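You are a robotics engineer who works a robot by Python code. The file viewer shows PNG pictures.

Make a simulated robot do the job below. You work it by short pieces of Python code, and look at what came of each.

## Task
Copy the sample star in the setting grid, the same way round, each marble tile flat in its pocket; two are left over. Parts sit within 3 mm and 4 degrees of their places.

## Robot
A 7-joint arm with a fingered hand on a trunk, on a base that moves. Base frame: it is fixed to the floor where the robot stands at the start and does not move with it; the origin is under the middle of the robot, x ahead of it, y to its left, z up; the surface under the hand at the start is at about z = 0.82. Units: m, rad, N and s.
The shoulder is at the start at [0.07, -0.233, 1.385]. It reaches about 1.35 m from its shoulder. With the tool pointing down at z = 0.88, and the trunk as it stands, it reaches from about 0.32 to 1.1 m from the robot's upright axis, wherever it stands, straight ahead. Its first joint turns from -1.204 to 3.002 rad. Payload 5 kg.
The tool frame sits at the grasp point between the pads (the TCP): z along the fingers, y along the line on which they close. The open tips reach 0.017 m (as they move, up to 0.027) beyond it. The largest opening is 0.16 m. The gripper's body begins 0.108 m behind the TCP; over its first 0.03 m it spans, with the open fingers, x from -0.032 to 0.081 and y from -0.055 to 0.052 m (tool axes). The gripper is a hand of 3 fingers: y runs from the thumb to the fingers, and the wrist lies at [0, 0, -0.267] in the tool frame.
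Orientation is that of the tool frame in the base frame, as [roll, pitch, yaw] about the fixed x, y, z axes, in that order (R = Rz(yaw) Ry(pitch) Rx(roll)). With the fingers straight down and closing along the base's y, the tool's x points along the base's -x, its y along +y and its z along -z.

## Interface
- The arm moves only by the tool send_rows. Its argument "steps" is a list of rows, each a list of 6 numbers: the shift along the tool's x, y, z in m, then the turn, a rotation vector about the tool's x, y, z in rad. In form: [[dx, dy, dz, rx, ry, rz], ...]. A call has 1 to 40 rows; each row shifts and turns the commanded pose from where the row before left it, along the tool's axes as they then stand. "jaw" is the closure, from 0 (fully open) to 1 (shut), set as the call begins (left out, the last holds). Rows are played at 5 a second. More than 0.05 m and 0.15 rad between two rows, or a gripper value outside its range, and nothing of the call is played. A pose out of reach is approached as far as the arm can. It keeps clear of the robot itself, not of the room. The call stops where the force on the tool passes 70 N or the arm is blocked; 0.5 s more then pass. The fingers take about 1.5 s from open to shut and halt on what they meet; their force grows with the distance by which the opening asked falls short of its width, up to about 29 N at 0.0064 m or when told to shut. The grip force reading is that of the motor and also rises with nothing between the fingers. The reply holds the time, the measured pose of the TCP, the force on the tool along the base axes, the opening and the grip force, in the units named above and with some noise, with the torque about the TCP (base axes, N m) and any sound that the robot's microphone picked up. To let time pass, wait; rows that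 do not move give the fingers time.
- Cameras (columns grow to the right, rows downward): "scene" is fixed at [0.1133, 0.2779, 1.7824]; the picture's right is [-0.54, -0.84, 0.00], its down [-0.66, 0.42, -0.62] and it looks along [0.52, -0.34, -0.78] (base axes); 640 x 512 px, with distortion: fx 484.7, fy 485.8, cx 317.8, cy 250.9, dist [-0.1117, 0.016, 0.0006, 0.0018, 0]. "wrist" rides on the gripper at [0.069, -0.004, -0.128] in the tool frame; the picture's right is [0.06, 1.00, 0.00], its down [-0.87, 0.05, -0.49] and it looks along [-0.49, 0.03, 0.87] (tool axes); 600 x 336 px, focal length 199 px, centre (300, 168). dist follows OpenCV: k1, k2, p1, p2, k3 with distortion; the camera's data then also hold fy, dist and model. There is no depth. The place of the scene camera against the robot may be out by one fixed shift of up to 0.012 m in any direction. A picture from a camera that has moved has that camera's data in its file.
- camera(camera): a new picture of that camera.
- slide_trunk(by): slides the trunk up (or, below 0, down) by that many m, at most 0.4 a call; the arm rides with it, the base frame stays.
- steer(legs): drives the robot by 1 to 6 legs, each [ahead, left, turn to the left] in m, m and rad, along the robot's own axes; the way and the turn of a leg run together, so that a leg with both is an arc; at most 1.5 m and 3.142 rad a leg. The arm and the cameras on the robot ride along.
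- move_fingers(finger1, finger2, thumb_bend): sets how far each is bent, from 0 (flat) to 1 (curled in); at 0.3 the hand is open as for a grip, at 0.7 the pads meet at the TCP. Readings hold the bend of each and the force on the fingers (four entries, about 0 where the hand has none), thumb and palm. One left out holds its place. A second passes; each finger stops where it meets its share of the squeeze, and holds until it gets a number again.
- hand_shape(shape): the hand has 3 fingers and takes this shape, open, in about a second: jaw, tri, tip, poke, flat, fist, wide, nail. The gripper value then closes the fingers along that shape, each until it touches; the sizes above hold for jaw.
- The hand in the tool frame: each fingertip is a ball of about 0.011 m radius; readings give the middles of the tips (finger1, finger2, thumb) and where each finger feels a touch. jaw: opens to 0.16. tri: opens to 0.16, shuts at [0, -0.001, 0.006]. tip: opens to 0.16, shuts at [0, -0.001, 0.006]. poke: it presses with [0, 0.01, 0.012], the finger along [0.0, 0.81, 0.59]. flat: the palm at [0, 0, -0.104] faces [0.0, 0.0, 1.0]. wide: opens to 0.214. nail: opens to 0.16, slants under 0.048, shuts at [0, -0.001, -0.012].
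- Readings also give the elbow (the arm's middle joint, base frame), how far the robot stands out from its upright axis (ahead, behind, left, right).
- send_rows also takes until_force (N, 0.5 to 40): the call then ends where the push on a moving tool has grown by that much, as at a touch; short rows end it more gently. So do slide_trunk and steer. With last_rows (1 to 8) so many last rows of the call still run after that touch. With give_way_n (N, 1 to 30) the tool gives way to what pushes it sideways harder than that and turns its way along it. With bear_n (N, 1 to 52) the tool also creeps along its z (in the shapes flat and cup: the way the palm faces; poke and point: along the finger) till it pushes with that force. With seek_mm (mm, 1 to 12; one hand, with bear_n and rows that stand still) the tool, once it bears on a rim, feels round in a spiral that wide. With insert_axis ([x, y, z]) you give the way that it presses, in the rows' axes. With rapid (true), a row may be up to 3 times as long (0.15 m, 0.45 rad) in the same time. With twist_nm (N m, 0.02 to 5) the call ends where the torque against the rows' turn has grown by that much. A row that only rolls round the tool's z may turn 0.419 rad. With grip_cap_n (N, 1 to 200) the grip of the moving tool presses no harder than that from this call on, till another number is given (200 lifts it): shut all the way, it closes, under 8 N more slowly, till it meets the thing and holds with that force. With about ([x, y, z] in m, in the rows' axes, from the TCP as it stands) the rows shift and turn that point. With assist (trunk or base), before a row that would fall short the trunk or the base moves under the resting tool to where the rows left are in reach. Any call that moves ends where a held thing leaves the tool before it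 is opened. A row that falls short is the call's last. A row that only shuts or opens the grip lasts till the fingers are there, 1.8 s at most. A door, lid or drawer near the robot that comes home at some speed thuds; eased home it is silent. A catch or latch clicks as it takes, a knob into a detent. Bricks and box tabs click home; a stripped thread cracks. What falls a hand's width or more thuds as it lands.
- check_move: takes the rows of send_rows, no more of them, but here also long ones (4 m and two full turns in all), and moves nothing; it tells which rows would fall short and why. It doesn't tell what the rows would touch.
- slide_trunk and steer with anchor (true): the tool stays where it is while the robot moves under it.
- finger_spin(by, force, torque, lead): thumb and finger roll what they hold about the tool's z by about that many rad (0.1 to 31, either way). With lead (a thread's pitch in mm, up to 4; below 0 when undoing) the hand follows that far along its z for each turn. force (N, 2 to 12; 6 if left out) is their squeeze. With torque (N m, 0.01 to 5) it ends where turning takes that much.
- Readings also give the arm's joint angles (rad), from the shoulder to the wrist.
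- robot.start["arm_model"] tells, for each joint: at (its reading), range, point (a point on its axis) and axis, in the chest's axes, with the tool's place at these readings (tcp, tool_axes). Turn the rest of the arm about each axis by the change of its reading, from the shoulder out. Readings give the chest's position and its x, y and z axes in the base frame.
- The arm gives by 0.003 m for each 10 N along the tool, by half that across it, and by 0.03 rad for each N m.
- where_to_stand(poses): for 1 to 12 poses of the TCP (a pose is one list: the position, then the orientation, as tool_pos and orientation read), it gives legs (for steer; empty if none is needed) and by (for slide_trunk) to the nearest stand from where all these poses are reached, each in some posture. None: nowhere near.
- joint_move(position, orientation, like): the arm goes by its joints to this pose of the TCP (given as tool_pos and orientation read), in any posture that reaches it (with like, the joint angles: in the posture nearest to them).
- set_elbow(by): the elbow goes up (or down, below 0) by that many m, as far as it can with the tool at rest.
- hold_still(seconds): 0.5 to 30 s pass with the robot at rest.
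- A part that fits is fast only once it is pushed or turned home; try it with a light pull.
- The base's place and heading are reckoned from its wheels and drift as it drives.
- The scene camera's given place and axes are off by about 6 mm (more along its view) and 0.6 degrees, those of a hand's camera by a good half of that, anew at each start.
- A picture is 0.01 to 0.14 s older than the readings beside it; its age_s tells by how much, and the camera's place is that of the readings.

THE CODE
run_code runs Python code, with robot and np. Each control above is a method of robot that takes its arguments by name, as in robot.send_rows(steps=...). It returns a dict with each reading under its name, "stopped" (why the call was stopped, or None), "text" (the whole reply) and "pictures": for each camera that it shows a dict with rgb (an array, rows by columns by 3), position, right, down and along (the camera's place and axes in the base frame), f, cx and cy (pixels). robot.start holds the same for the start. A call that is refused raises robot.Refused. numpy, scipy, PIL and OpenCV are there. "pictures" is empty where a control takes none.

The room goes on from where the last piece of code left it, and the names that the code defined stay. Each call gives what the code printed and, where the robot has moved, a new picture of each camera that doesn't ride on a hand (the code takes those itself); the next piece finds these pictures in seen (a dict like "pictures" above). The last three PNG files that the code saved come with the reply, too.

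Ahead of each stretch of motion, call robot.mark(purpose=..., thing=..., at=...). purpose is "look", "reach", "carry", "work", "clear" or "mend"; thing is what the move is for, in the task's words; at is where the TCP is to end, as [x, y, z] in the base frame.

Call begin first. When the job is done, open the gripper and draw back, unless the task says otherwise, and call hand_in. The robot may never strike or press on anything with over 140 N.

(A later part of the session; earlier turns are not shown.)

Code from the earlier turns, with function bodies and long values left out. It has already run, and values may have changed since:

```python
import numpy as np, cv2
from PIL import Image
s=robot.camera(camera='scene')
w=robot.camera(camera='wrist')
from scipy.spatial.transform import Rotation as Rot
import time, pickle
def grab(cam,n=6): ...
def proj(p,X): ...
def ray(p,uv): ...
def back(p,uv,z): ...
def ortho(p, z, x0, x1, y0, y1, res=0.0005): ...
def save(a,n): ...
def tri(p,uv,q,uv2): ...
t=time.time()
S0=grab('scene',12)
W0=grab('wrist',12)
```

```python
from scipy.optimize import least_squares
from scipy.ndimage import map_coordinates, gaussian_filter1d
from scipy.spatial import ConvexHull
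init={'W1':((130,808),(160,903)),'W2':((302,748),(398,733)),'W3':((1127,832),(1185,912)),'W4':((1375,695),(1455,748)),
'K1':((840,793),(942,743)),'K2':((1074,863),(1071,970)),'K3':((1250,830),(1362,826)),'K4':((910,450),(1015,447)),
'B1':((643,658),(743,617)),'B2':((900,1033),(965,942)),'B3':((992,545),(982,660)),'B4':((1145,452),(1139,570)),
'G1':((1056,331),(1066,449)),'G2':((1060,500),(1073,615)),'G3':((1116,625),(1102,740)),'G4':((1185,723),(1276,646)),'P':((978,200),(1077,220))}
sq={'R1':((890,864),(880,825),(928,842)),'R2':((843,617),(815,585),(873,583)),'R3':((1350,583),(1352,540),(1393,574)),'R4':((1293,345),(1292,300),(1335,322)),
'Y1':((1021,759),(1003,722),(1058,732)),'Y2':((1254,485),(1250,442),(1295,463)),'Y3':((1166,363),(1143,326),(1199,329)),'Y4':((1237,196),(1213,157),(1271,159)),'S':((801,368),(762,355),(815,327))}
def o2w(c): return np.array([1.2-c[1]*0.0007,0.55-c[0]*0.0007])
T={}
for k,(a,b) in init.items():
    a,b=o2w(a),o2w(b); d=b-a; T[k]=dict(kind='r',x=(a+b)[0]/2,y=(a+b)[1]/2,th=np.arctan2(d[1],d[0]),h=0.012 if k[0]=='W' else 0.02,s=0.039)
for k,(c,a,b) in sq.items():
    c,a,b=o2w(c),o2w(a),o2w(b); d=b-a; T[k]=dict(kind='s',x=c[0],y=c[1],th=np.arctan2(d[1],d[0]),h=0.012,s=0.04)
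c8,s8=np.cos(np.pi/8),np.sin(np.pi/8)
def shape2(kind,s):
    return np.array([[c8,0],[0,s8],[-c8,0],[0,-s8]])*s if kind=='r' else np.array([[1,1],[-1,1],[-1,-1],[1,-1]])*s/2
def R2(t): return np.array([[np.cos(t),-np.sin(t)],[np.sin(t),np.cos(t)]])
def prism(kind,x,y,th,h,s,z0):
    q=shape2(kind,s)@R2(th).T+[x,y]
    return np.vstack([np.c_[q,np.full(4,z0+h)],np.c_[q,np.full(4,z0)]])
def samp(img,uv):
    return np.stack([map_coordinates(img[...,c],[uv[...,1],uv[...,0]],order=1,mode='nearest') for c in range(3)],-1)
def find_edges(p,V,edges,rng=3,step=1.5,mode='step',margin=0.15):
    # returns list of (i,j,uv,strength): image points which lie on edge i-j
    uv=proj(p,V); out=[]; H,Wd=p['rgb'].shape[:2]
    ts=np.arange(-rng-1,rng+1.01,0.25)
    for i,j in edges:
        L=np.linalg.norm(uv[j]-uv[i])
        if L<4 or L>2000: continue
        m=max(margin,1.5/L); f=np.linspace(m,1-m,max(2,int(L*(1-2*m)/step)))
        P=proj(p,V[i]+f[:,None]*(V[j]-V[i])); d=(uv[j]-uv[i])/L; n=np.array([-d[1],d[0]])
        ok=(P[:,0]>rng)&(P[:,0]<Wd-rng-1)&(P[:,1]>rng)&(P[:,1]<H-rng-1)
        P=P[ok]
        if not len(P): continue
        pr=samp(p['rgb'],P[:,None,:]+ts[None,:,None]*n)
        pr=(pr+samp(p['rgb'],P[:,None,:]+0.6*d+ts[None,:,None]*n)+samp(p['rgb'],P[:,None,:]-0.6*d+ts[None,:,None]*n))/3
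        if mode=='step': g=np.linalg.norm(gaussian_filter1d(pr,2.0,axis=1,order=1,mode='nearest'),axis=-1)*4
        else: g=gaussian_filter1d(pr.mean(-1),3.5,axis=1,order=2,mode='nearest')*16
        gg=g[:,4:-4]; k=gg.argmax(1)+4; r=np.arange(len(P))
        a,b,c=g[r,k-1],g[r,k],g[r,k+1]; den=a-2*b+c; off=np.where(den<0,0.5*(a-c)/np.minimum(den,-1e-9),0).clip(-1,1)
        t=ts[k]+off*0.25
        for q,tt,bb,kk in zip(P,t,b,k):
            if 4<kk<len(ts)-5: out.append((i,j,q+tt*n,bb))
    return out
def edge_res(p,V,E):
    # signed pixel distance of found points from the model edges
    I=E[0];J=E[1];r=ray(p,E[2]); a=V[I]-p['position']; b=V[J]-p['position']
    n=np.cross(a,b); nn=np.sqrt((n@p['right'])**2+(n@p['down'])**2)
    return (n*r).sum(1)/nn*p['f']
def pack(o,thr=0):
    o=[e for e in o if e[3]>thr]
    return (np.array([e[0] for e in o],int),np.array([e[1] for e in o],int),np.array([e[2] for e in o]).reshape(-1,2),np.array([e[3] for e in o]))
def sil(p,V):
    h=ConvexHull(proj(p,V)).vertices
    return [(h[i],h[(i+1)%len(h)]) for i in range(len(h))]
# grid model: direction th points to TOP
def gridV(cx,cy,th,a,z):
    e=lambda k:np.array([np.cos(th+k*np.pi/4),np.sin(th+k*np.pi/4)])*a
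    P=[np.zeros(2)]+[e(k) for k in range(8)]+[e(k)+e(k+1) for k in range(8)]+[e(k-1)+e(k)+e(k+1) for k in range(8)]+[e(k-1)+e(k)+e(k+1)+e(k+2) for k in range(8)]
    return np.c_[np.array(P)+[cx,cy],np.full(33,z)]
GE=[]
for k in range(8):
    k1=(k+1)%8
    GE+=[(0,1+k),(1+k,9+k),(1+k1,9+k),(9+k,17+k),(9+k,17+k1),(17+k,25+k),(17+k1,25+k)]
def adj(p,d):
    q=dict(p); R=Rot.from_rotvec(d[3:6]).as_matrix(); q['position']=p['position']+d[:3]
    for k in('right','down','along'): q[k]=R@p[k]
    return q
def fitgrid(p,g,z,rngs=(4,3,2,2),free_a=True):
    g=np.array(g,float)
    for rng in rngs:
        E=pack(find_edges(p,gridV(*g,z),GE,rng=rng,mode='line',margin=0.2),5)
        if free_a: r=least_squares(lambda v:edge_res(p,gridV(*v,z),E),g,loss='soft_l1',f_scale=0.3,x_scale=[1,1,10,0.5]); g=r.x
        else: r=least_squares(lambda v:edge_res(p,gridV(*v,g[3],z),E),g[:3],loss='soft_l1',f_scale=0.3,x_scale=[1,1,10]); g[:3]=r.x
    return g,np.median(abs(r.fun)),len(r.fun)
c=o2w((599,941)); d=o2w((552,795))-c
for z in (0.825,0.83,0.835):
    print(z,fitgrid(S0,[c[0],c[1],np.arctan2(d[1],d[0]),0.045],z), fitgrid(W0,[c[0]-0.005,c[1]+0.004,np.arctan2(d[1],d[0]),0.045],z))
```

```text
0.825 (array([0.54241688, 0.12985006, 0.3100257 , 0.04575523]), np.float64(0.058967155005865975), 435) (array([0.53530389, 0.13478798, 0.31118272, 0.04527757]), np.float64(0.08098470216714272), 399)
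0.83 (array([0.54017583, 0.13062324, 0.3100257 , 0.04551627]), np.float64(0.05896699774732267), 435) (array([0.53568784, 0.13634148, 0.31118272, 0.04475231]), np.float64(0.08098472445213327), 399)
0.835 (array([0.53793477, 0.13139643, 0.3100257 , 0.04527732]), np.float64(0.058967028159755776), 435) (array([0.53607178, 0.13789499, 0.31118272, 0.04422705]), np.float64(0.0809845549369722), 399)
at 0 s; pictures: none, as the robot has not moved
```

```python
ZT=0.82
def tV(t,z0=None): return prism(t['kind'],t['x'],t['y'],t['th'],t['h'],t['s'],ZT if z0 is None else z0)
def fit_tile(ps,t,free=('x','y','th'),rngs=(4,3,2,1.5),z0=None,thr=4):
    t=dict(t)
    for rng in rngs:
        Es=[pack(find_edges(p,tV(t,z0),sil(p,tV(t,z0)),rng=rng,step=1.0),thr) for p in ps]
        def f(v):
            u=dict(t); u.update(zip(free,v)); V=tV(u,z0)
            return np.concatenate([edge_res(p,V,E) for p,E in zip(ps,Es) if len(E[0])]+[(v-v0)/sc*0.02])
        v0=np.array([t[k] for k in free]); sc=np.array([0.03 if k=='th' else 0.001 for k in free])
        r=least_squares(f,v0,loss='cauchy',f_scale=0.4,x_scale=sc); t.update(zip(free,r.x))
    t['res']=np.median(abs(r.fun)); t['n']=len(r.fun)
    return t
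def draw(p,Vs,sc=3,box=None,name='d.png',edges=None):
    im=np.clip(p['rgb'],0,255).astype(np.uint8)
    if box is None: box=(0,0,im.shape[1],im.shape[0])
    x0,y0,x1,y1=[int(b) for b in box]; x0=max(x0,0);y0=max(y0,0)
    im=cv2.resize(im[y0:y1,x0:x1],None,fx=sc,fy=sc,interpolation=cv2.INTER_CUBIC)
    for V in Vs:
        uv=((proj(p,V)-[x0,y0]+0.5)*sc-0.5)
        ed=GE if len(V)==33 else ([(0,1),(1,2),(2,3),(3,0)]+(sil(p,V) if len(V)==8 else []))
        for i,j in ed:
            if abs(uv[[i,j]]).max()<1e4: cv2.line(im,tuple((uv[i]*16).astype(int)),tuple((uv[j]*16).astype(int)),(255,0,255),1,cv2.LINE_AA,4)
    if name: save(im,name)
    return im
# scene camera offset from the grid as the wrist camera sees it
G=np.array([0.5355,0.1355,0.3112,0.045]); ZG=0.8277
gs,_,_=fitgrid(S0,[0.5412,0.1302,0.31,0.0456],ZG)
Eg=pack(find_edges(S0,gridV(*gs,ZG),GE,rng=2,mode='line',margin=0.2),5)
r=least_squares(lambda d:np.r_[edge_res(adj(S0,d),gridV(*G,ZG),Eg)/0.1,d[:3]/0.008,d[3:]/0.008],np.zeros(6),loss='soft_l1'); dS=r.x; print(dS)
S1=adj(S0,dS)
for k,t in T.items():
    uv=proj(S0,[t['x'],t['y'],0.83]); q=back(S1,uv,ZT+t['h']/2); t['x'],t['y']=q[:2]
    T[k]=fit_tile([S1],t,free=('x','y','th','h','s'))
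    print(k,{a:round(float(b),4) for a,b in T[k].items() if a!='kind'})
draw(S1,[tV(t) for t in T.values()],sc=5,box=(200,130,460,360),name='a.png')
draw(W0,[tV(t) for t in T.values()],sc=4,box=(0,0,420,260),name='b.png');
```

```text
[ 0.00503386  0.00150432 -0.00912474  0.00151503  0.00590845  0.00109512]
W1 {'x': 0.6014, 'y': 0.4535, 'th': -2.8391, 'h': -0.0034, 's': 0.0389, 'res': 0.0625, 'n': 52.0}
W2 {'x': 0.6803, 'y': 0.3087, 'th': -1.3766, 'h': 0.0043, 's': 0.0348, 'res': 0.0645, 'n': 48.0}
W3 {'x': 0.5866, 'y': -0.2493, 'th': -2.5168, 'h': 0.0139, 's': 0.0244, 'res': 0.0229, 'n': 33.0}
W4 {'x': 0.6947, 'y': -0.4335, 'th': -2.1496, 'h': 0.0053, 's': 0.0304, 'res': 0.072, 'n': 35.0}
K1 {'x': 0.655, 'y': -0.0642, 'th': -1.2464, 'h': 0.0203, 's': 0.0368, 'res': 0.0356, 'n': 47.0}
K2 {'x': 0.5519, 'y': -0.1899, 'th': 3.2478, 'h': 0.02, 's': 0.0374, 'res': 0.0694, 'n': 50.0}
K3 {'x': 0.6138, 'y': -0.3508, 'th': -1.7797, 'h': 0.0198, 's': 0.0376, 'res': 0.0315, 'n': 45.0}
K4 {'x': 0.8744, 'y': -0.114, 'th': -1.8138, 'h': 0.0192, 's': 0.0376, 'res': 0.0374, 'n': 47.0}
B1 {'x': 0.7444, 'y': 0.0726, 'th': -1.3295, 'h': 0.0201, 's': 0.0376, 'res': 0.0581, 'n': 50.0}
B2 {'x': 0.5043, 'y': -0.094, 'th': -0.5974, 'h': 0.0185, 's': 0.0384, 'res': 0.0616, 'n': 49.0}
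B3 {'x': 0.7693, 'y': -0.1307, 'th': 3.1521, 'h': 0.0172, 's': 0.0389, 'res': 0.0814, 'n': 44.0}
B4 {'x': 0.8316, 'y': -0.2365, 'th': 3.2404, 'h': 0.0202, 's': 0.0374, 'res': 0.0431, 'n': 41.0}
G1 {'x': 0.9132, 'y': -0.1805, 'th': -2.8798, 'h': 0.0207, 's': 0.0368, 'res': 0.0682, 'n': 41.0}
G2 {'x': 0.7985, 'y': -0.1851, 'th': -2.8621, 'h': 0.0202, 's': 0.0375, 'res': 0.0606, 'n': 44.0}
G3 {'x': 0.7127, 'y': -0.2142, 'th': 3.1544, 'h': 0.0215, 's': 0.0379, 'res': 0.0616, 'n': 45.0}
G4 {'x': 0.7113, 'y': -0.298, 'th': -0.9193, 'h': 0.0209, 's': 0.0375, 'res': 0.0564, 'n': 38.0}
P {'x': 1.0385, 'y': -0.1583, 'th': -1.9384, 'h': 0.0182, 's': 0.0369, 'res': 0.0707, 'n': 37.0}
R1 {'x': 0.5907, 'y': -0.0652, 'th': -1.975, 'h': 0.0097, 's': 0.0408, 'res': 0.0737, 'n': 49.0}
R2 {'x': 0.7611, 'y': -0.033, 'th': -1.4926, 'h': 0.011, 's': 0.0397, 'res': 0.0448, 'n': 43.0}
R3 {'x': 0.7853, 'y': -0.3831, 'th': -2.3325, 'h': 0.0106, 's': 0.04, 'res': 0.1244, 'n': 39.0}
R4 {'x': 0.9481, 'y': -0.3426, 'th': -2.175, 'h': 0.0114, 's': 0.0401, 'res': 0.0462, 'n': 35.0}
Y1 {'x': 0.6688, 'y': -0.16, 'th': -1.8646, 'h': 0.0019, 's': 0.0388, 'res': 0.0618, 'n': 43.0}
Y2 {'x': 0.8582, 'y': -0.3216, 'th': -2.1244, 'h': 0.0031, 's': 0.0388, 'res': 0.0518, 'n': 37.0}
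Y3 {'x': 0.9437, 'y': -0.2598, 'th': -1.6779, 'h': 0.0024, 's': 0.0388, 'res': 0.043, 'n': 37.0}
Y4 {'x': 1.0612, 'y': -0.3086, 'th': -1.6973, 'h': 0.0027, 's': 0.0378, 'res': 0.0774, 'n': 30.0}
S {'x': 0.9484, 'y': -0.0079, 'th': -1.1048, 'h': -0.0123, 's': 0.0492, 'res': 0.0697, 'n': 23.0}
at 0 s; pictures: a.png, b.png
```

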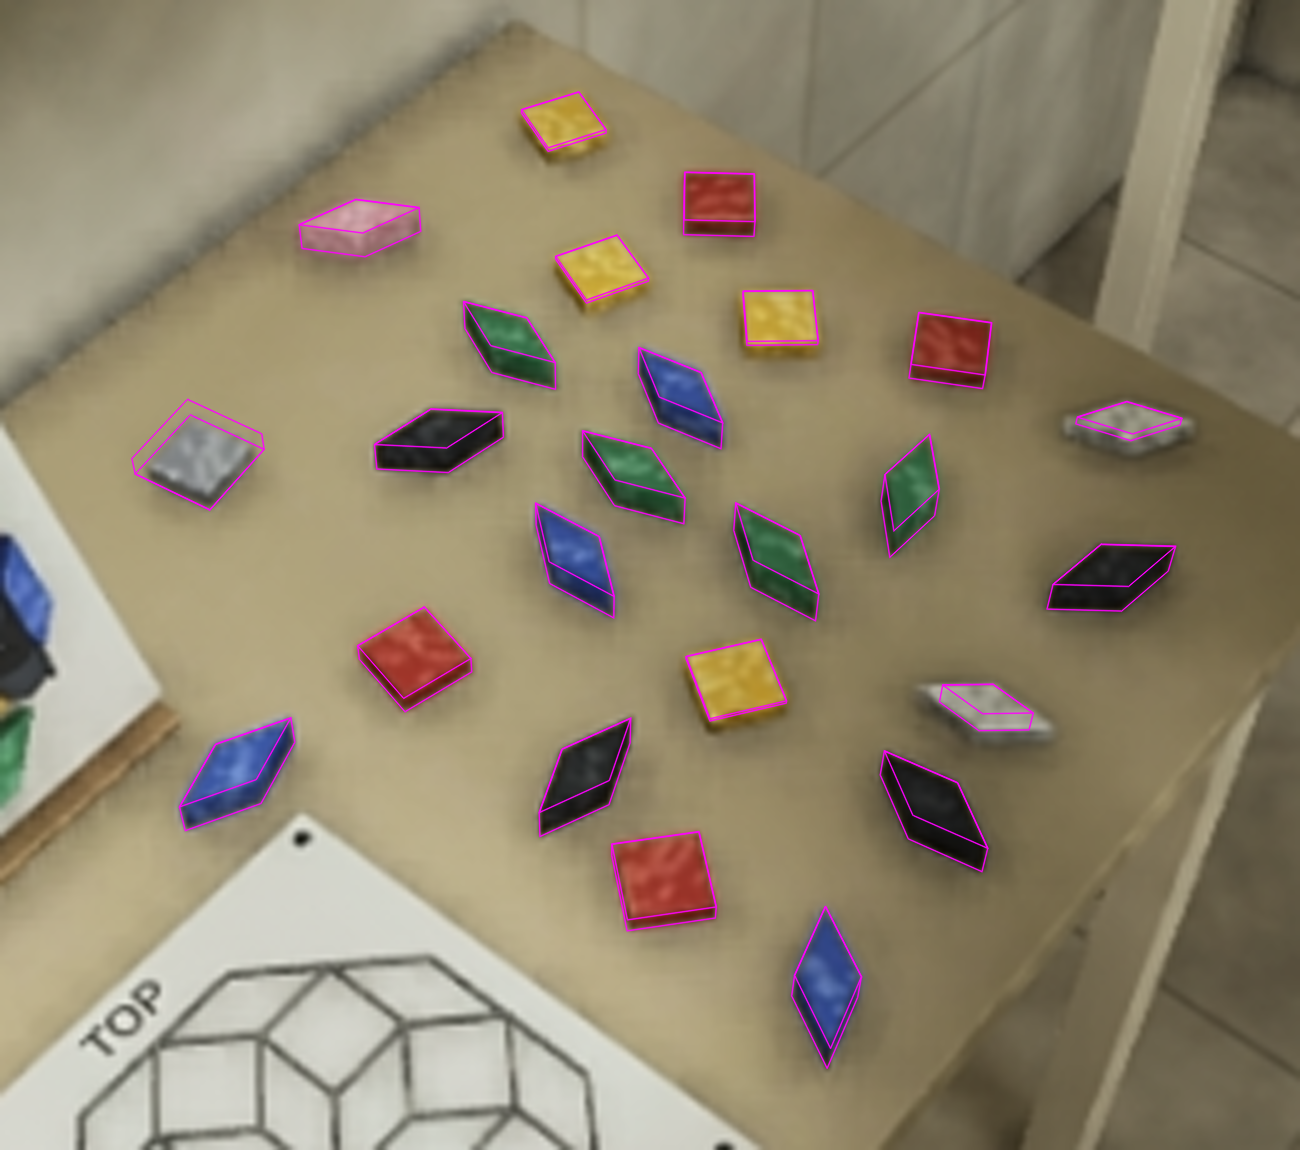

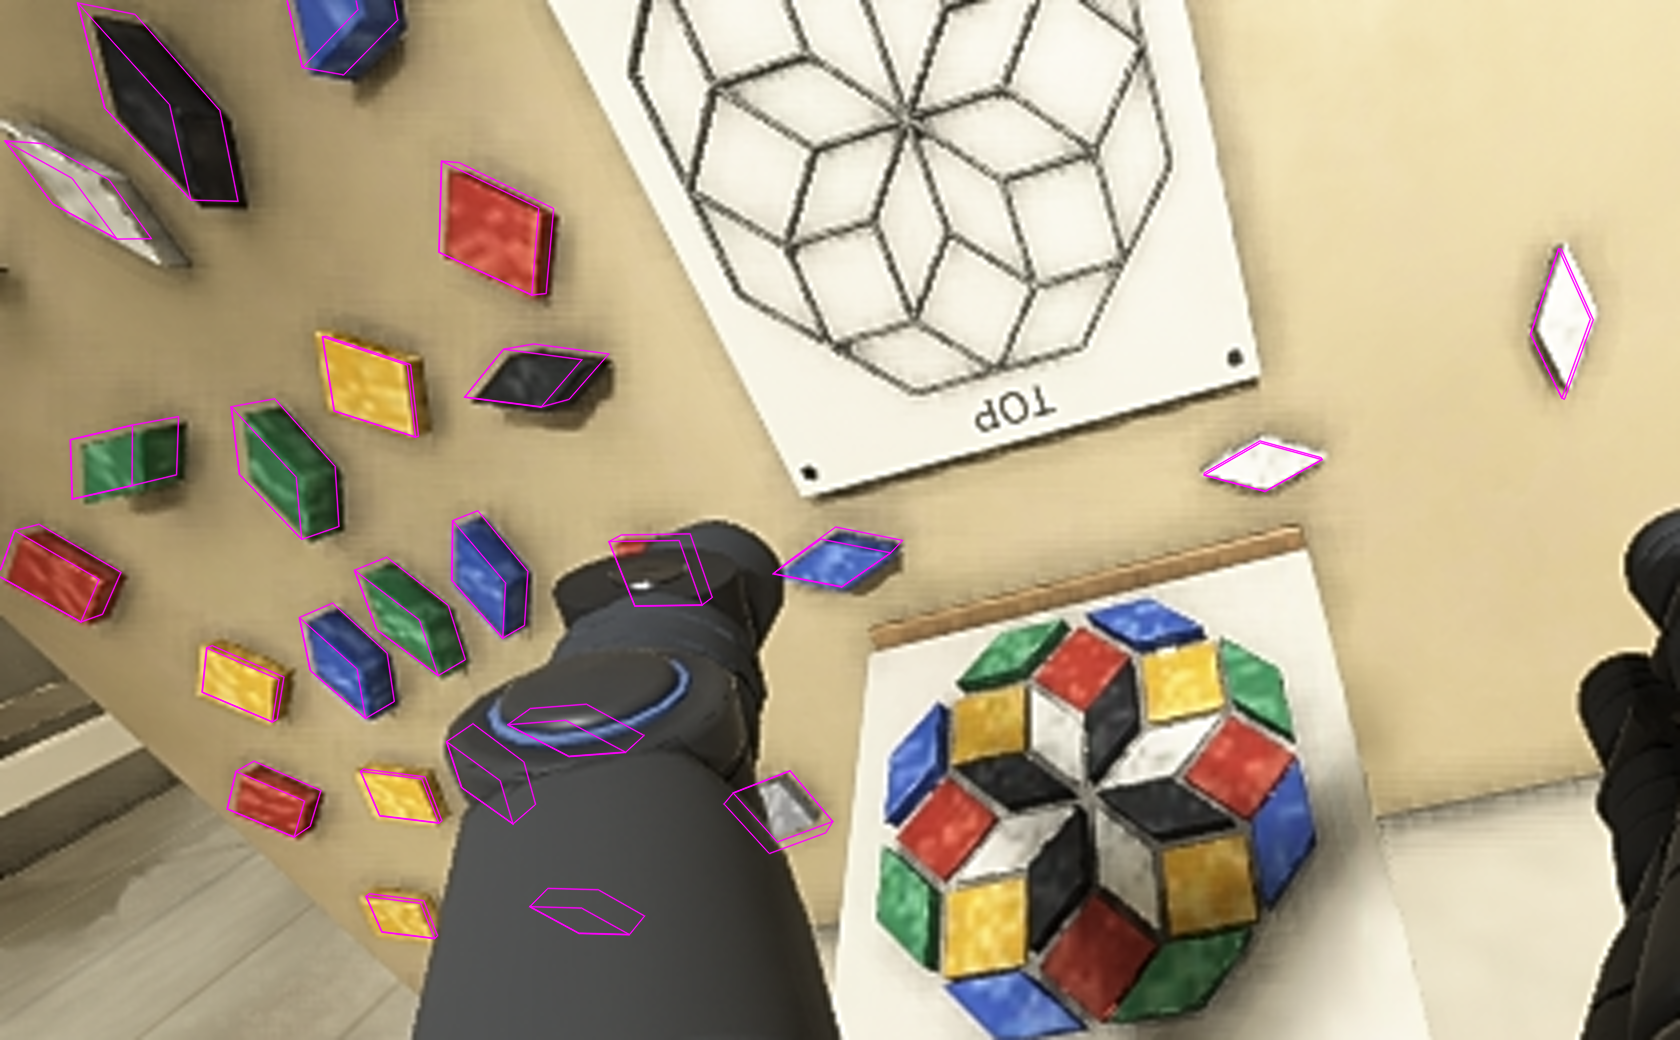

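```python
for k,t in T.items():
    t['s']=0.0379 if t['kind']=='r' else 0.040
    t['h']=0.020 if k[0] in 'KBGP' else 0.012
    if k[0] in 'WYS':
        c=(o2w(init[k][0])+o2w(init[k][1]))/2 if k in init else o2w(sq[k][0])
        t['x'],t['y']=back(S1,proj(S0,[c[0],c[1],0.83]),ZT+t['h']/2)[:2]
    T[k]=fit_tile([S1],t,rngs=(2,1.5,1.25))
# joint fit of the scene camera with tiles that both cameras see
both=['W1','W2','K1','K2','B1','B3','B4','G2','G3','G4','R1','R3','R4','Y1','Y2','Y3','Y4']
TW={k:fit_tile([W0],T[k],rngs=(3,2,1.5)) for k in both}
for k in both: print(k,np.round([T[k]['x'],T[k]['y'],T[k]['th']],4),np.round([(TW[k][a]-T[k][a])*1000 for a in('x','y')],1),round(np.degrees(TW[k]['th']-T[k]['th']),1),round(TW[k]['res'],2))
# stand
for a,b in [((367,864),(981,412)),((580,671),(652,490)),((374,875),(974,395)),((590,686),(654,472)),((413,393),(660,900))]:
    print(tri(S1,np.array(a)/2.5-.3,W0,np.array(b)/3-.33))
print(back(S1,np.array([[374,875],[590,686],[757,335],[0,925],[1200,575]])/2.5-.3,0.82))
draw(S1,[tV(t) for t in T.values()],sc=6,box=(90,250,270,440),name='a.png');
```

```text
W1 [ 0.595   0.4503 -2.7981] [ 2.  -0.9] -2.3 0.12
W2 [ 0.6747  0.3083 -1.3729] [ 2.4 -2.2] -3.4 0.21
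K1 [ 0.6551 -0.0643 -1.24  ] [2.8 2.2] -0.4 0.11
K2 [ 0.5519 -0.1899  3.2436] [3.5 3.2] 0.7 0.16
B1 [ 0.7445  0.0726 -1.3275] [2.  0.4] 0.7 0.19
B3 [ 0.7684 -0.1301  3.1707] [2.3 2.3] -1.0 0.1
B4 [ 0.8317 -0.2366  3.2359] [2.7 2.1] -0.8 0.09
G2 [ 0.7985 -0.1851 -2.8654] [2.9 2.4] -0.5 0.06
G3 [ 0.7133 -0.2145  3.1472] [2.6 2.7] -0.5 0.08
G4 [ 0.7116 -0.2983 -0.9169] [2.6 3.5] 0.5 0.16
R1 [ 0.5902 -0.0648 -1.9788] [3.  2.1] 0.5 0.18
R3 [ 0.7848 -0.3826 -2.332 ] [2.8 2.9] -0.7 0.08
R4 [ 0.9478 -0.3424 -2.1748] [2.6 2.6] 0.7 0.11
Y1 [ 0.6614 -0.1585 -1.8492] [ 1.6 -3.3] 0.7 0.23
Y2 [ 0.8502 -0.315  -2.1408] [2.5 3.2] 1.2 0.13
Y3 [ 0.9346 -0.2536 -1.7039] [3.  1.9] 2.2 0.11
Y4 [ 1.0507 -0.3017 -1.6716] [3.4 1.1] -0.7 0.22
(array([0.72366764, 0.33683891, 0.8275489 ]), np.float64(0.0047068866623770755))
(array([0.80504072, 0.08264217, 0.83231258]), np.float64(0.000475306266534855))
(array([0.71493102, 0.33365304, 0.81808948]), np.float64(0.00027340443586546095))
(array([0.79920241, 0.07781279, 0.81135292]), np.float64(0.00125263530123736))
(array([1.06931366, 0.1109736 , 1.00390305]), np.float64(0.0057507359050477805))
[[ 0.71379746  0.33367288  0.82      ]
 [ 0.79244314  0.08002944  0.82      ]
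 [ 1.15895863 -0.33459617  0.82      ]
 [ 0.84503607  0.64481458  0.82      ]
 [ 0.57593395 -0.52050849  0.82      ]]
at 0 s; pictures: a.png
```

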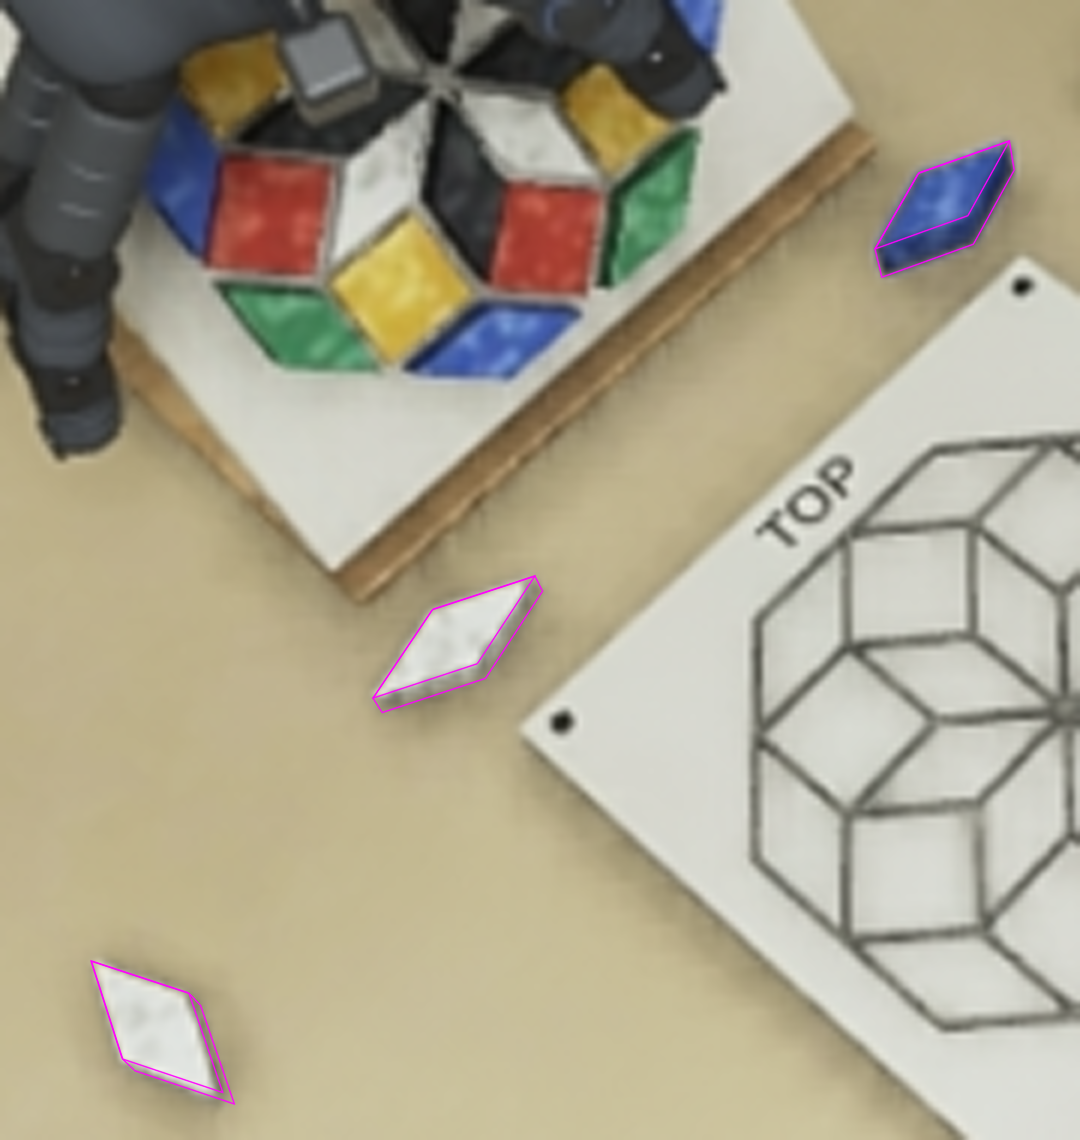

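```python
for k,t in T.items(): t['x']+=0.0025; t['y']+=0.002*(t['y']<0.1)
T['W1']['th']=-2.82; T['W2']['th']=-1.40
def pockets(G):
    cx,cy,th,a=G; c=np.array([cx,cy]); e=lambda k:np.array([np.cos(th+k*np.pi/4),np.sin(th+k*np.pi/4)])*a
    P={}
    for k in range(8):
        ax=th+np.pi/8+k*np.pi/4
        P['i%d'%k]=dict(c=c+(e(k)+e(k+1))/2,th=ax,col='WK'[k%2],kind='r')
        P['o%d'%k]=dict(c=c+e(k)+e(k+1)+(e(k-1)+e(k+2))/2,th=ax+np.pi/2,col='GB'[k%2],kind='r')
        P['s%d'%k]=dict(c=c+e(k)+(e(k-1)+e(k+1))/2,th=th+(k-1 if k%2==0 else k+1)*np.pi/4,col='RY'[k%2],kind='s')
    return P
PK=pockets(G)
def segd(p,a,b):
    d=b-a; t=np.clip((p-a)@d/(d@d),0,1); return np.linalg.norm(p-a-t*d)
def polyd(p,q): return min(segd(p,q[i],q[(i+1)%len(q)]) for i in range(len(q)))
stand=np.array([[0.715,0.334],[0.796,0.079],[1.0,0.145],[0.92,0.40]])
board=np.array([[1,1],[1,-1],[-1,-1],[-1,1]])*0.131@R2(G[2]).T+G[:2]
def wid(t): return t['s']*(np.sqrt(.5) if t['kind']=='r' else 1)
def gopts(k):
    t=T[k]; o=[]
    base=[(t['th']+sg*np.pi/8+n*np.pi,sg) for sg in(1,-1) for n in range(-1,5)] if t['kind']=='r' else [(t['th']+n*np.pi/2,0) for n in range(0,8)]
    for psi,sg in base:
        if not 2.4<psi<(4.9 if k=='Y4' else 5.7): continue
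        y=np.array([np.sin(psi),-np.cos(psi)]); c=np.array([t['x'],t['y']]); r=wid(t)/2+0.005+0.011
        cl={j:min(polyd(c+s*r*y,tV(T[j])[:4,:2]) for s in(1,-1))-0.011 for j in T if j!=k}
        cl['stand']=min(polyd(c+s*r*y,stand) for s in(1,-1))-0.011
        cl['board']=min(polyd(c+s*r*y,board) for s in(1,-1))-0.011+0.003
        o.append((psi,sg,{j:v for j,v in cl.items() if v<0.012}))
    return o
GO={k:gopts(k) for k in T if k not in 'PS'}
for k in GO: print(k,[(round(a,2),sg,{j:round(v*1000) for j,v in c.items()}) for a,sg,c in GO[k]])
def popts(pk,sg):
    b=PK[pk]['th']+sg*np.pi/8
    return [b+n*np.pi for n in range(-3,4) if 2.3<b+n*np.pi<5.9]
def mcost(a,pa,b,pb):
    d=np.linalg.norm(a-b)/0.2; r=abs(pa-pb)/0.6
    return max(d,r)+0.3*d+0.5*r
def evalplan(order,asg,start=(np.array([0.638,0.273]),np.pi),done=()):
    st=[(0,start[1],[])]; pos=start[0]; gone=set(done)
    for k in order:
        c=np.array([T[k]['x'],T[k]['y']]); pk=asg[k]; pc=PK[pk]['c']; new=[]
        for psi,sg,cl in GO[k]:
            pen=sum(max(0,0.010-v)*400 for j,v in cl.items() if j not in gone)
            b=min(st,key=lambda s:s[0]+mcost(pos,s[1],c,psi)); c0=b[0]+mcost(pos,b[1],c,psi)+pen+0.15*abs(psi-3.9)
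            for p2 in popts(pk,sg): new.append((c0+mcost(c,psi,pc,p2)+0.15*abs(p2-4.2),p2,b[2]+[(k,pk,psi,p2,sg)]))
        st=new; pos=pc; gone.add(k)
    return min(st,key=lambda s:s[0])
groups=[['W1','W2','W3','W4'],['B1','B2','B3','B4'],['R1','R2','R3','R4'],['Y1','Y2','Y3','Y4'],['K1','K2','K3','K4'],['G1','G2','G3','G4']]
asg={k:[p for p in PK if PK[p]['col']==k[0]][int(k[1])-1] for g in groups for k in g}
import random,copy
random.seed(0); cur=evalplan(sum(groups,[]),asg); t0=time.time()
while time.time()-t0<25:
    g2=copy.deepcopy(groups); a2=dict(asg); gi=random.randrange(6); i,j=random.sample(range(4),2); u=random.random()
    if u<0.67: a,b=g2[gi][i],g2[gi][j]; a2[a],a2[b]=a2[b],a2[a]
    if u>0.33 and not(gi==0 and 0 in(i,j)): g2[gi][i],g2[gi][j]=g2[gi][j],g2[gi][i]
    n=evalplan(sum(g2,[]),a2)
    if n[0]<cur[0]+0.3*(1-(time.time()-t0)/20)*random.random(): cur,groups,asg=n,g2,a2
PLAN=cur[2]; print(cur[0])
for p in PLAN: print(p[0],p[1],np.round(p[2:],2))
```

```text
W1 [(3.86, 1, {}), (3.07, -1, {})]
W2 [(5.28, 1, {'stand': 4}), (4.49, -1, {'stand': 7})]
W3 [(np.float64(4.11), 1, {}), (np.float64(3.32), -1, {})]
W4 [(np.float64(4.59), 1, {}), (np.float64(3.8), -1, {})]
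K1 [(np.float64(5.44), 1, {}), (np.float64(4.65), -1, {'R1': 1})]
K2 [(np.float64(3.64), 1, {}), (np.float64(2.85), -1, {})]
K3 [(np.float64(4.9), 1, {}), (np.float64(4.11), -1, {})]
K4 [(np.float64(4.86), 1, {}), (np.float64(4.08), -1, {})]
B1 [(np.float64(5.35), 1, {'stand': 9}), (np.float64(4.56), -1, {'stand': 11})]
B2 [(np.float64(2.94), 1, {}), (np.float64(5.3), -1, {})]
B3 [(np.float64(3.56), 1, {'G2': 9}), (np.float64(2.78), -1, {})]
B4 [(np.float64(3.63), 1, {'G2': 8}), (np.float64(2.84), -1, {})]
G1 [(np.float64(3.78), 1, {}), (np.float64(3.0), -1, {'Y3': 12})]
G2 [(np.float64(3.81), 1, {'B3': 10, 'B4': 8}), (np.float64(3.03), -1, {})]
G3 [(np.float64(3.54), 1, {}), (np.float64(2.75), -1, {})]
G4 [(np.float64(2.62), 1, {}), (np.float64(4.97), -1, {})]
R1 [(np.float64(2.73), 0, {}), (np.float64(4.3), 0, {'K1': 10})]
R2 [(np.float64(3.22), 0, {}), (np.float64(4.79), 0, {})]
R3 [(np.float64(3.95), 0, {}), (np.float64(5.52), 0, {})]
R4 [(np.float64(2.54), 0, {}), (np.float64(4.11), 0, {}), (np.float64(5.68), 0, {})]
Y1 [(np.float64(2.86), 0, {}), (np.float64(4.43), 0, {})]
Y2 [(np.float64(2.57), 0, {}), (np.float64(4.14), 0, {})]
Y3 [(np.float64(3.01), 0, {}), (np.float64(4.58), 0, {})]
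Y4 [(np.float64(3.04), 0, {}), (np.float64(4.61), 0, {})]
150.18148170780873
W1 i0 [ 3.07  3.45 -1.  ]
W3 i4 [ 3.32  3.45 -1.  ]
W4 i6 [ 3.8   5.02 -1.  ]
W2 i2 [ 4.49  5.02 -1.  ]
B2 o3 [ 5.3   4.24 -1.  ]
B1 o7 [ 4.56  4.24 -1.  ]
B4 o5 [3.63 3.45 1.  ]
B3 o1 [3.56 3.45 1.  ]
R2 s2 [3.22 4.24 0.  ]
R4 s6 [4.11 4.24 0.  ]
R3 s0 [3.95 2.67 0.  ]
R1 s4 [2.73 2.67 0.  ]
Y1 s3 [2.86 3.45 0.  ]
Y4 s7 [3.04 3.45 0.  ]
Y2 s1 [4.14 5.02 0.  ]
Y3 s5 [4.58 5.02 0.  ]
K1 i1 [ 4.65  4.24 -1.  ]
K4 i5 [ 4.08  4.24 -1.  ]
K3 i3 [ 4.11  2.67 -1.  ]
K2 i7 [ 2.85  2.67 -1.  ]
G4 o4 [2.62 2.67 1.  ]
G2 o6 [ 3.03  3.45 -1.  ]
G3 o0 [3.54 2.67 1.  ]
G1 o2 [ 3.    3.45 -1.  ]
at 0 s; pictures: none, as the robot has not moved
```

```python
LOG=[]; last=robot.start
def Rt(psi): return Rot.from_euler('xyz',[np.pi,0,psi]).as_matrix()
def pose(r=None):
    r=last if r is None else r
    return np.array(r['tool_pos'],float),Rot.from_euler('xyz',r['orientation']).as_matrix()
def yaw_of(R): 
    return (np.arctan2(R[1,0],R[0,0])-1.0)%(2*np.pi)+1.0
def brief(r):
    p,R=pose(r); print('t',r['clock'],'p',p,'psi %.4f'%yaw_of(R),'rp',r['orientation'][:2],'F',r['contact_force'],'w',r['width'],'g',r['grasp_force'],'ff',r['finger forces'],'q',r['joint angles'],'STOP' if r['stopped'] else '',r['stopped'] or '')
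def do(fn,quiet=False,**kw):
    global last
    r=getattr(robot,fn)(**kw); last=r; LOG.append((fn,kw,{k:v for k,v in r.items() if k!='pictures'}))
    if not quiet: brief(r)
    return r
robot.mark(purpose='reach',thing='white marble tile',at=[T['W1']['x'],T['W1']['y'],0.837])
r=do('hand_shape',shape='tip'); print(r['text'])
W1_=grab('wrist',3)
save(cv2.resize(W1_['rgb'],None,fx=3,fy=3,interpolation=cv2.INTER_CUBIC),'a.png')
```

```text
t 0.9 p [0.6383 0.2729 1.1291] psi 3.1432 rp [-3.141, -0.002] F [-0.3, -0.2, 1.1] w 0.1601 g 0.1 ff [0.1, 0.0, 0.0, 0.1, 0.0, 0.1] q [2.065, -0.119, -1.923, 1.66, -1.115, 0.45, 1.794]  
clock: 0.9
tool_pos: [0.6383, 0.2729, 1.1291]
orientation: [-3.141, -0.002, -3.14]
contact_force: [-0.3, -0.2, 1.1]
wrist_torque: [-0.03, 0.02, 0.01]
width: 0.1601
grasp_force: 0.1
shape: tip
bend: [0.3, 0.3, 0.3]
finger forces: [0.1, 0.0, 0.0, 0.1, 0.0, 0.1]
fingertips: [[0.0157, 0.0901, 0.0066], [-0.015, 0.0904, 0.0067], [0.0008, -0.0919, 0.005]]
joint angles: [2.065, -0.119, -1.923, 1.66, -1.115, 0.45, 1.794]
elbow: [0.5667, -0.1318, 1.6354]
trunk travel left (down, up): [-0.775, 0.165]
robot x, y, heading: [-0.0004, -0.0, 0.001]
stands out: [0.696, 0.28, 0.376, 0.311]
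chest position: [0.0063, -0.0002, 1.3849]
chest axes: [[1.0, 0.0, -0.0046], [0.0, 1.0, 0.0005], [0.0046, -0.0005, 1.0]]
at 1 s; pictures: scene, a.png
```

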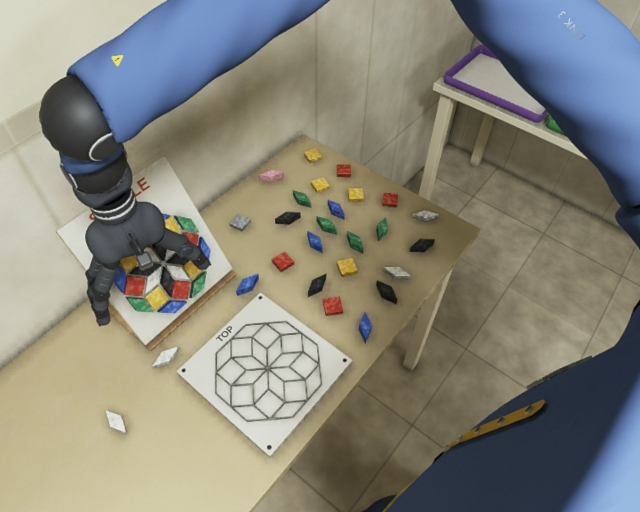

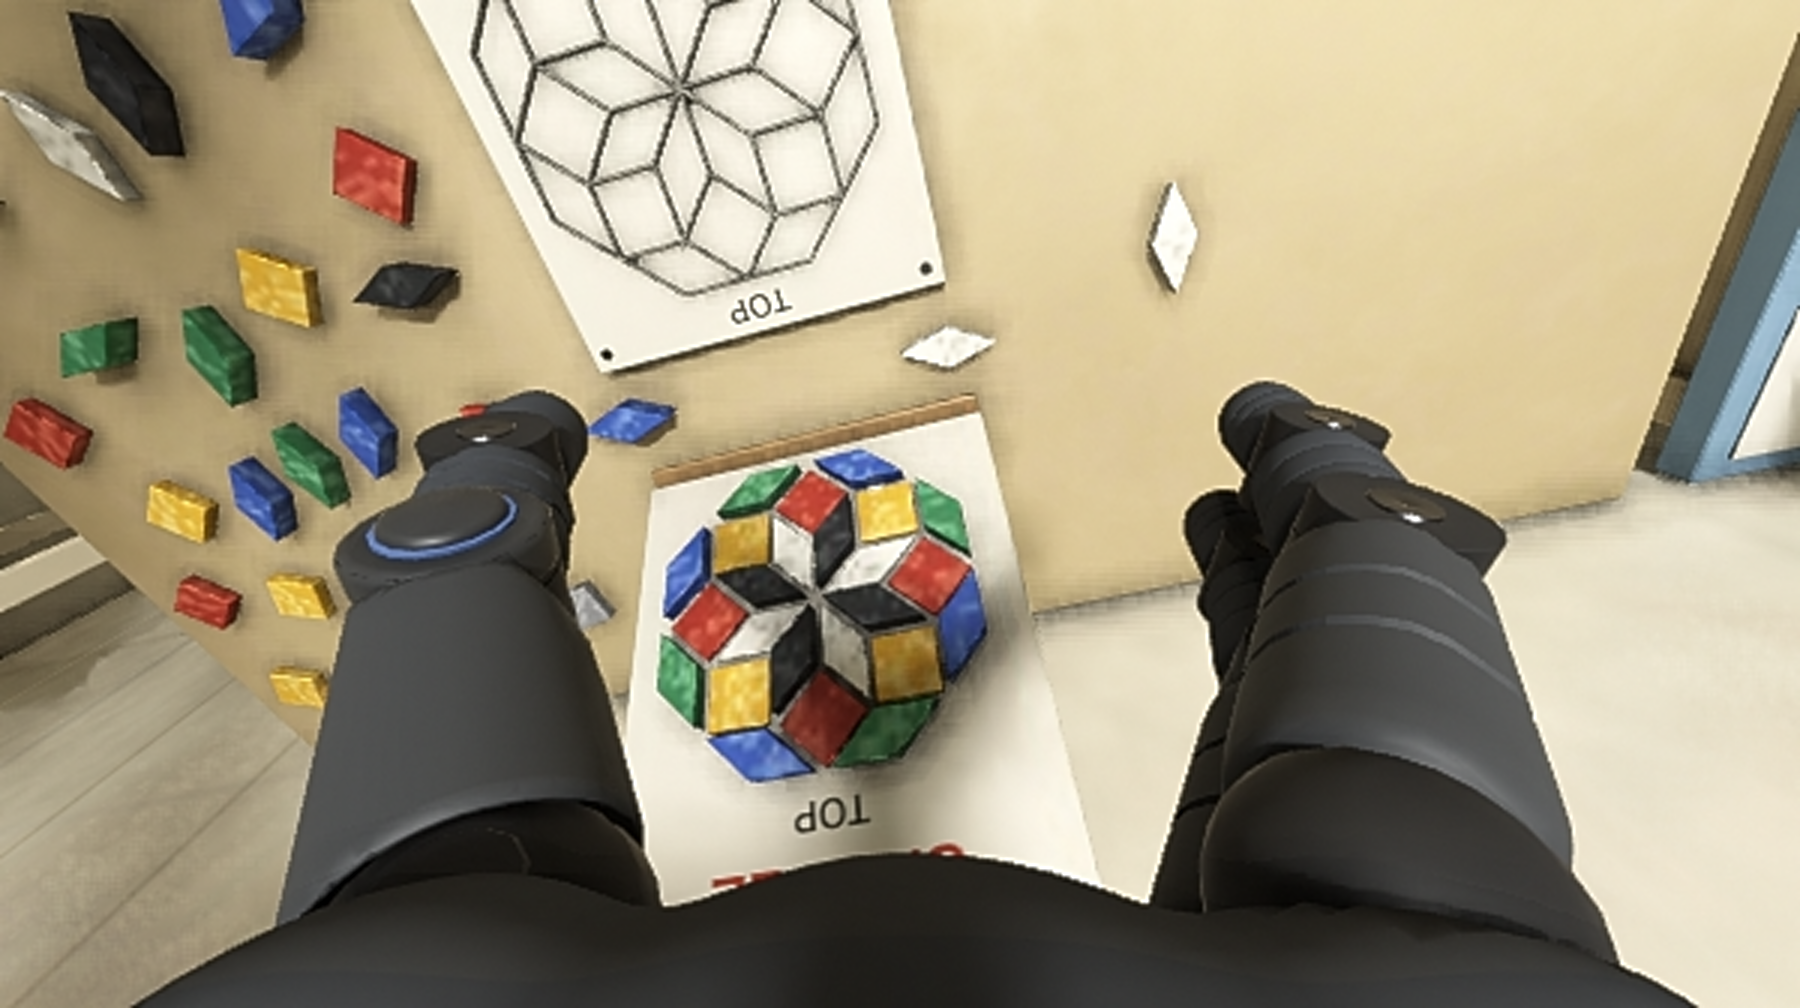

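```python
def rows_from(P,Rs,p0,R0):
    rows=[]; p,R=p0,R0
    for q,Q in zip(P,Rs):
        rows.append([float(v) for v in np.r_[R.T@(q-p),Rot.from_matrix(R.T@Q).as_rotvec()]]); p,R=q,Q
    return rows
def ease(n,ramp=2):
    w=np.array([min(1,(i+0.7)/(ramp+0.3),(n-i-0.3)/(ramp+0.3)) for i in range(n)]); return np.cumsum(w)/w.sum()
def path(p0,R0,p1,R1,up0=0.0,up1=0.0,vmax=0.04,wmax=0.13,pre=(),nmin=2,ramp=2):
    # pre: straight rises first; then one flowing curve
    P=[];Rs=[]; p=p0.copy()
    for dz in pre: p=p+[0,0,dz]; P.append(p); Rs.append(R0)
    u=np.linspace(0,1,400)[:,None]; a,b,c,d=p,p+[0,0,up0],p1+[0,0,up1],p1
    C=(1-u)**3*a+3*u*(1-u)**2*b+3*u*u*(1-u)*c+u**3*d
    s=np.r_[0,np.cumsum(np.linalg.norm(np.diff(C,axis=0),axis=1))]+np.arange(400)*1e-10
    dpsi=yaw_of(R1)-yaw_of(R0); Rz=lambda a:Rot.from_euler('z',a).as_matrix()
    rest=Rot.from_matrix(R1@(Rz(dpsi)@R0).T).as_rotvec()
    for n in range(nmin,60):
        f=ease(n,ramp); m=np.diff(np.r_[0,f]).max()
        if m*s[-1]<=vmax and m*abs(dpsi)<=wmax: break
    for x in f:
        P.append(np.array([np.interp(x*s[-1],s,C[:,i]) for i in range(3)])); Rs.append(Rot.from_rotvec(rest*x).as_matrix()@Rz(dpsi*x)@R0)
    return rows_from(P,Rs,p0,R0)
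def camrel(p,r=None):
    P,R=pose(r); return R.T@(p['position']-P),R.T@p['right'],R.T@p['down'],R.T@p['along']
print(camrel(W0,robot.start),camrel(W1_))
VIEWS=[dict(p=W0,r=robot.start,tag='start')]
p0,R0=pose(); k='W1'; psi=3.07
tgt=np.array([T[k]['x'],T[k]['y'],0.885])
rows=path(p0,R0,tgt,Rt(psi),0,0.08)
c=robot.check_move(steps=rows); print(len(rows),c['text'])
r=do('send_rows',steps=rows,jaw=0.75); print(r['text']); print('err',pose()[0]-tgt)
W=grab('wrist',4); VIEWS.append(dict(p=W,r=last,tag='W1 hover')); print(camrel(W))
draw(W,[tV(T[k]),tV(T['W2']),gridV(*G,ZG)],sc=3,name='a.png');
```

```text
(array([ 0.0697601 , -0.00406443, -0.12675835]), array([ 6.04095329e-02,  9.98097612e-01, -7.07060836e-05]), array([-0.86870208,  0.05252311, -0.4924696 ]), array([-0.49168894,  0.02983551,  0.87030083])) (array([ 0.06966042, -0.00426459, -0.12675843]), array([ 6.04109329e-02,  9.98097197e-01, -7.70704561e-04]), array([-0.86920356,  0.05232284, -0.49157048]), array([-0.49069074,  0.0303374 ,  0.87080253]))
10 every row is in reach
fingertips at the last pose, as now bent (base frame): [[0.588, 0.542, 0.879], [0.618, 0.54, 0.879], [0.59, 0.359, 0.881]]
t 3.8 p [0.5983 0.4494 0.8843] psi 3.0700 rp [3.135, -0.003] F [-0.4, -0.4, 0.4] w 0.0396 g 0.0 ff [0.1, 0.1, 0.1, 0.1, 0.0, 0.1] q [1.401, -0.41, -1.676, 1.134, -1.463, -0.127, 1.616]  
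clock: 3.8
tool_pos: [0.5983, 0.4494, 0.8843]
orientation: [3.135, -0.003, 3.07]
contact_force: [-0.4, -0.4, 0.4]
wrist_torque: [-0.01, -0.01, -0.02]
width: 0.0396
grasp_force: 0.0
shape: tip
bend: [0.61, 0.61, 0.6]
finger forces: [0.1, 0.1, 0.1, 0.1, 0.0, 0.1]
fingertips: [[0.0144, 0.0287, 0.0056], [-0.0146, 0.0288, 0.0059], [-0.0002, -0.0312, 0.0038]]
joint angles: [1.401, -0.41, -1.676, 1.134, -1.463, -0.127, 1.616]
elbow: [0.5626, 0.025, 1.2952]
joints allow a turn about the tool's z of: [0.0, 0.0]
trunk travel left (down, up): [-0.775, 0.165]
robot x, y, heading: [-0.0004, -0.0, 0.001]
stands out: [0.668, 0.28, 0.528, 0.323]
chest position: [0.0057, 0.0006, 1.3828]
chest axes: [[1.0, 0.0, -0.0045], [0.0, 1.0, -0.0007], [0.0045, 0.0007, 1.0]]
err [ 0.00076463 -0.00091361 -0.0007    ]
(array([ 0.06940552, -0.00410937, -0.12752222]), array([ 0.06376805,  0.99792634, -0.00122982]), array([-0.86876593,  0.05482748, -0.49215775]), array([-0.49113594,  0.03240458,  0.87046306]))
at 4 s; pictures: scene, a.png
```

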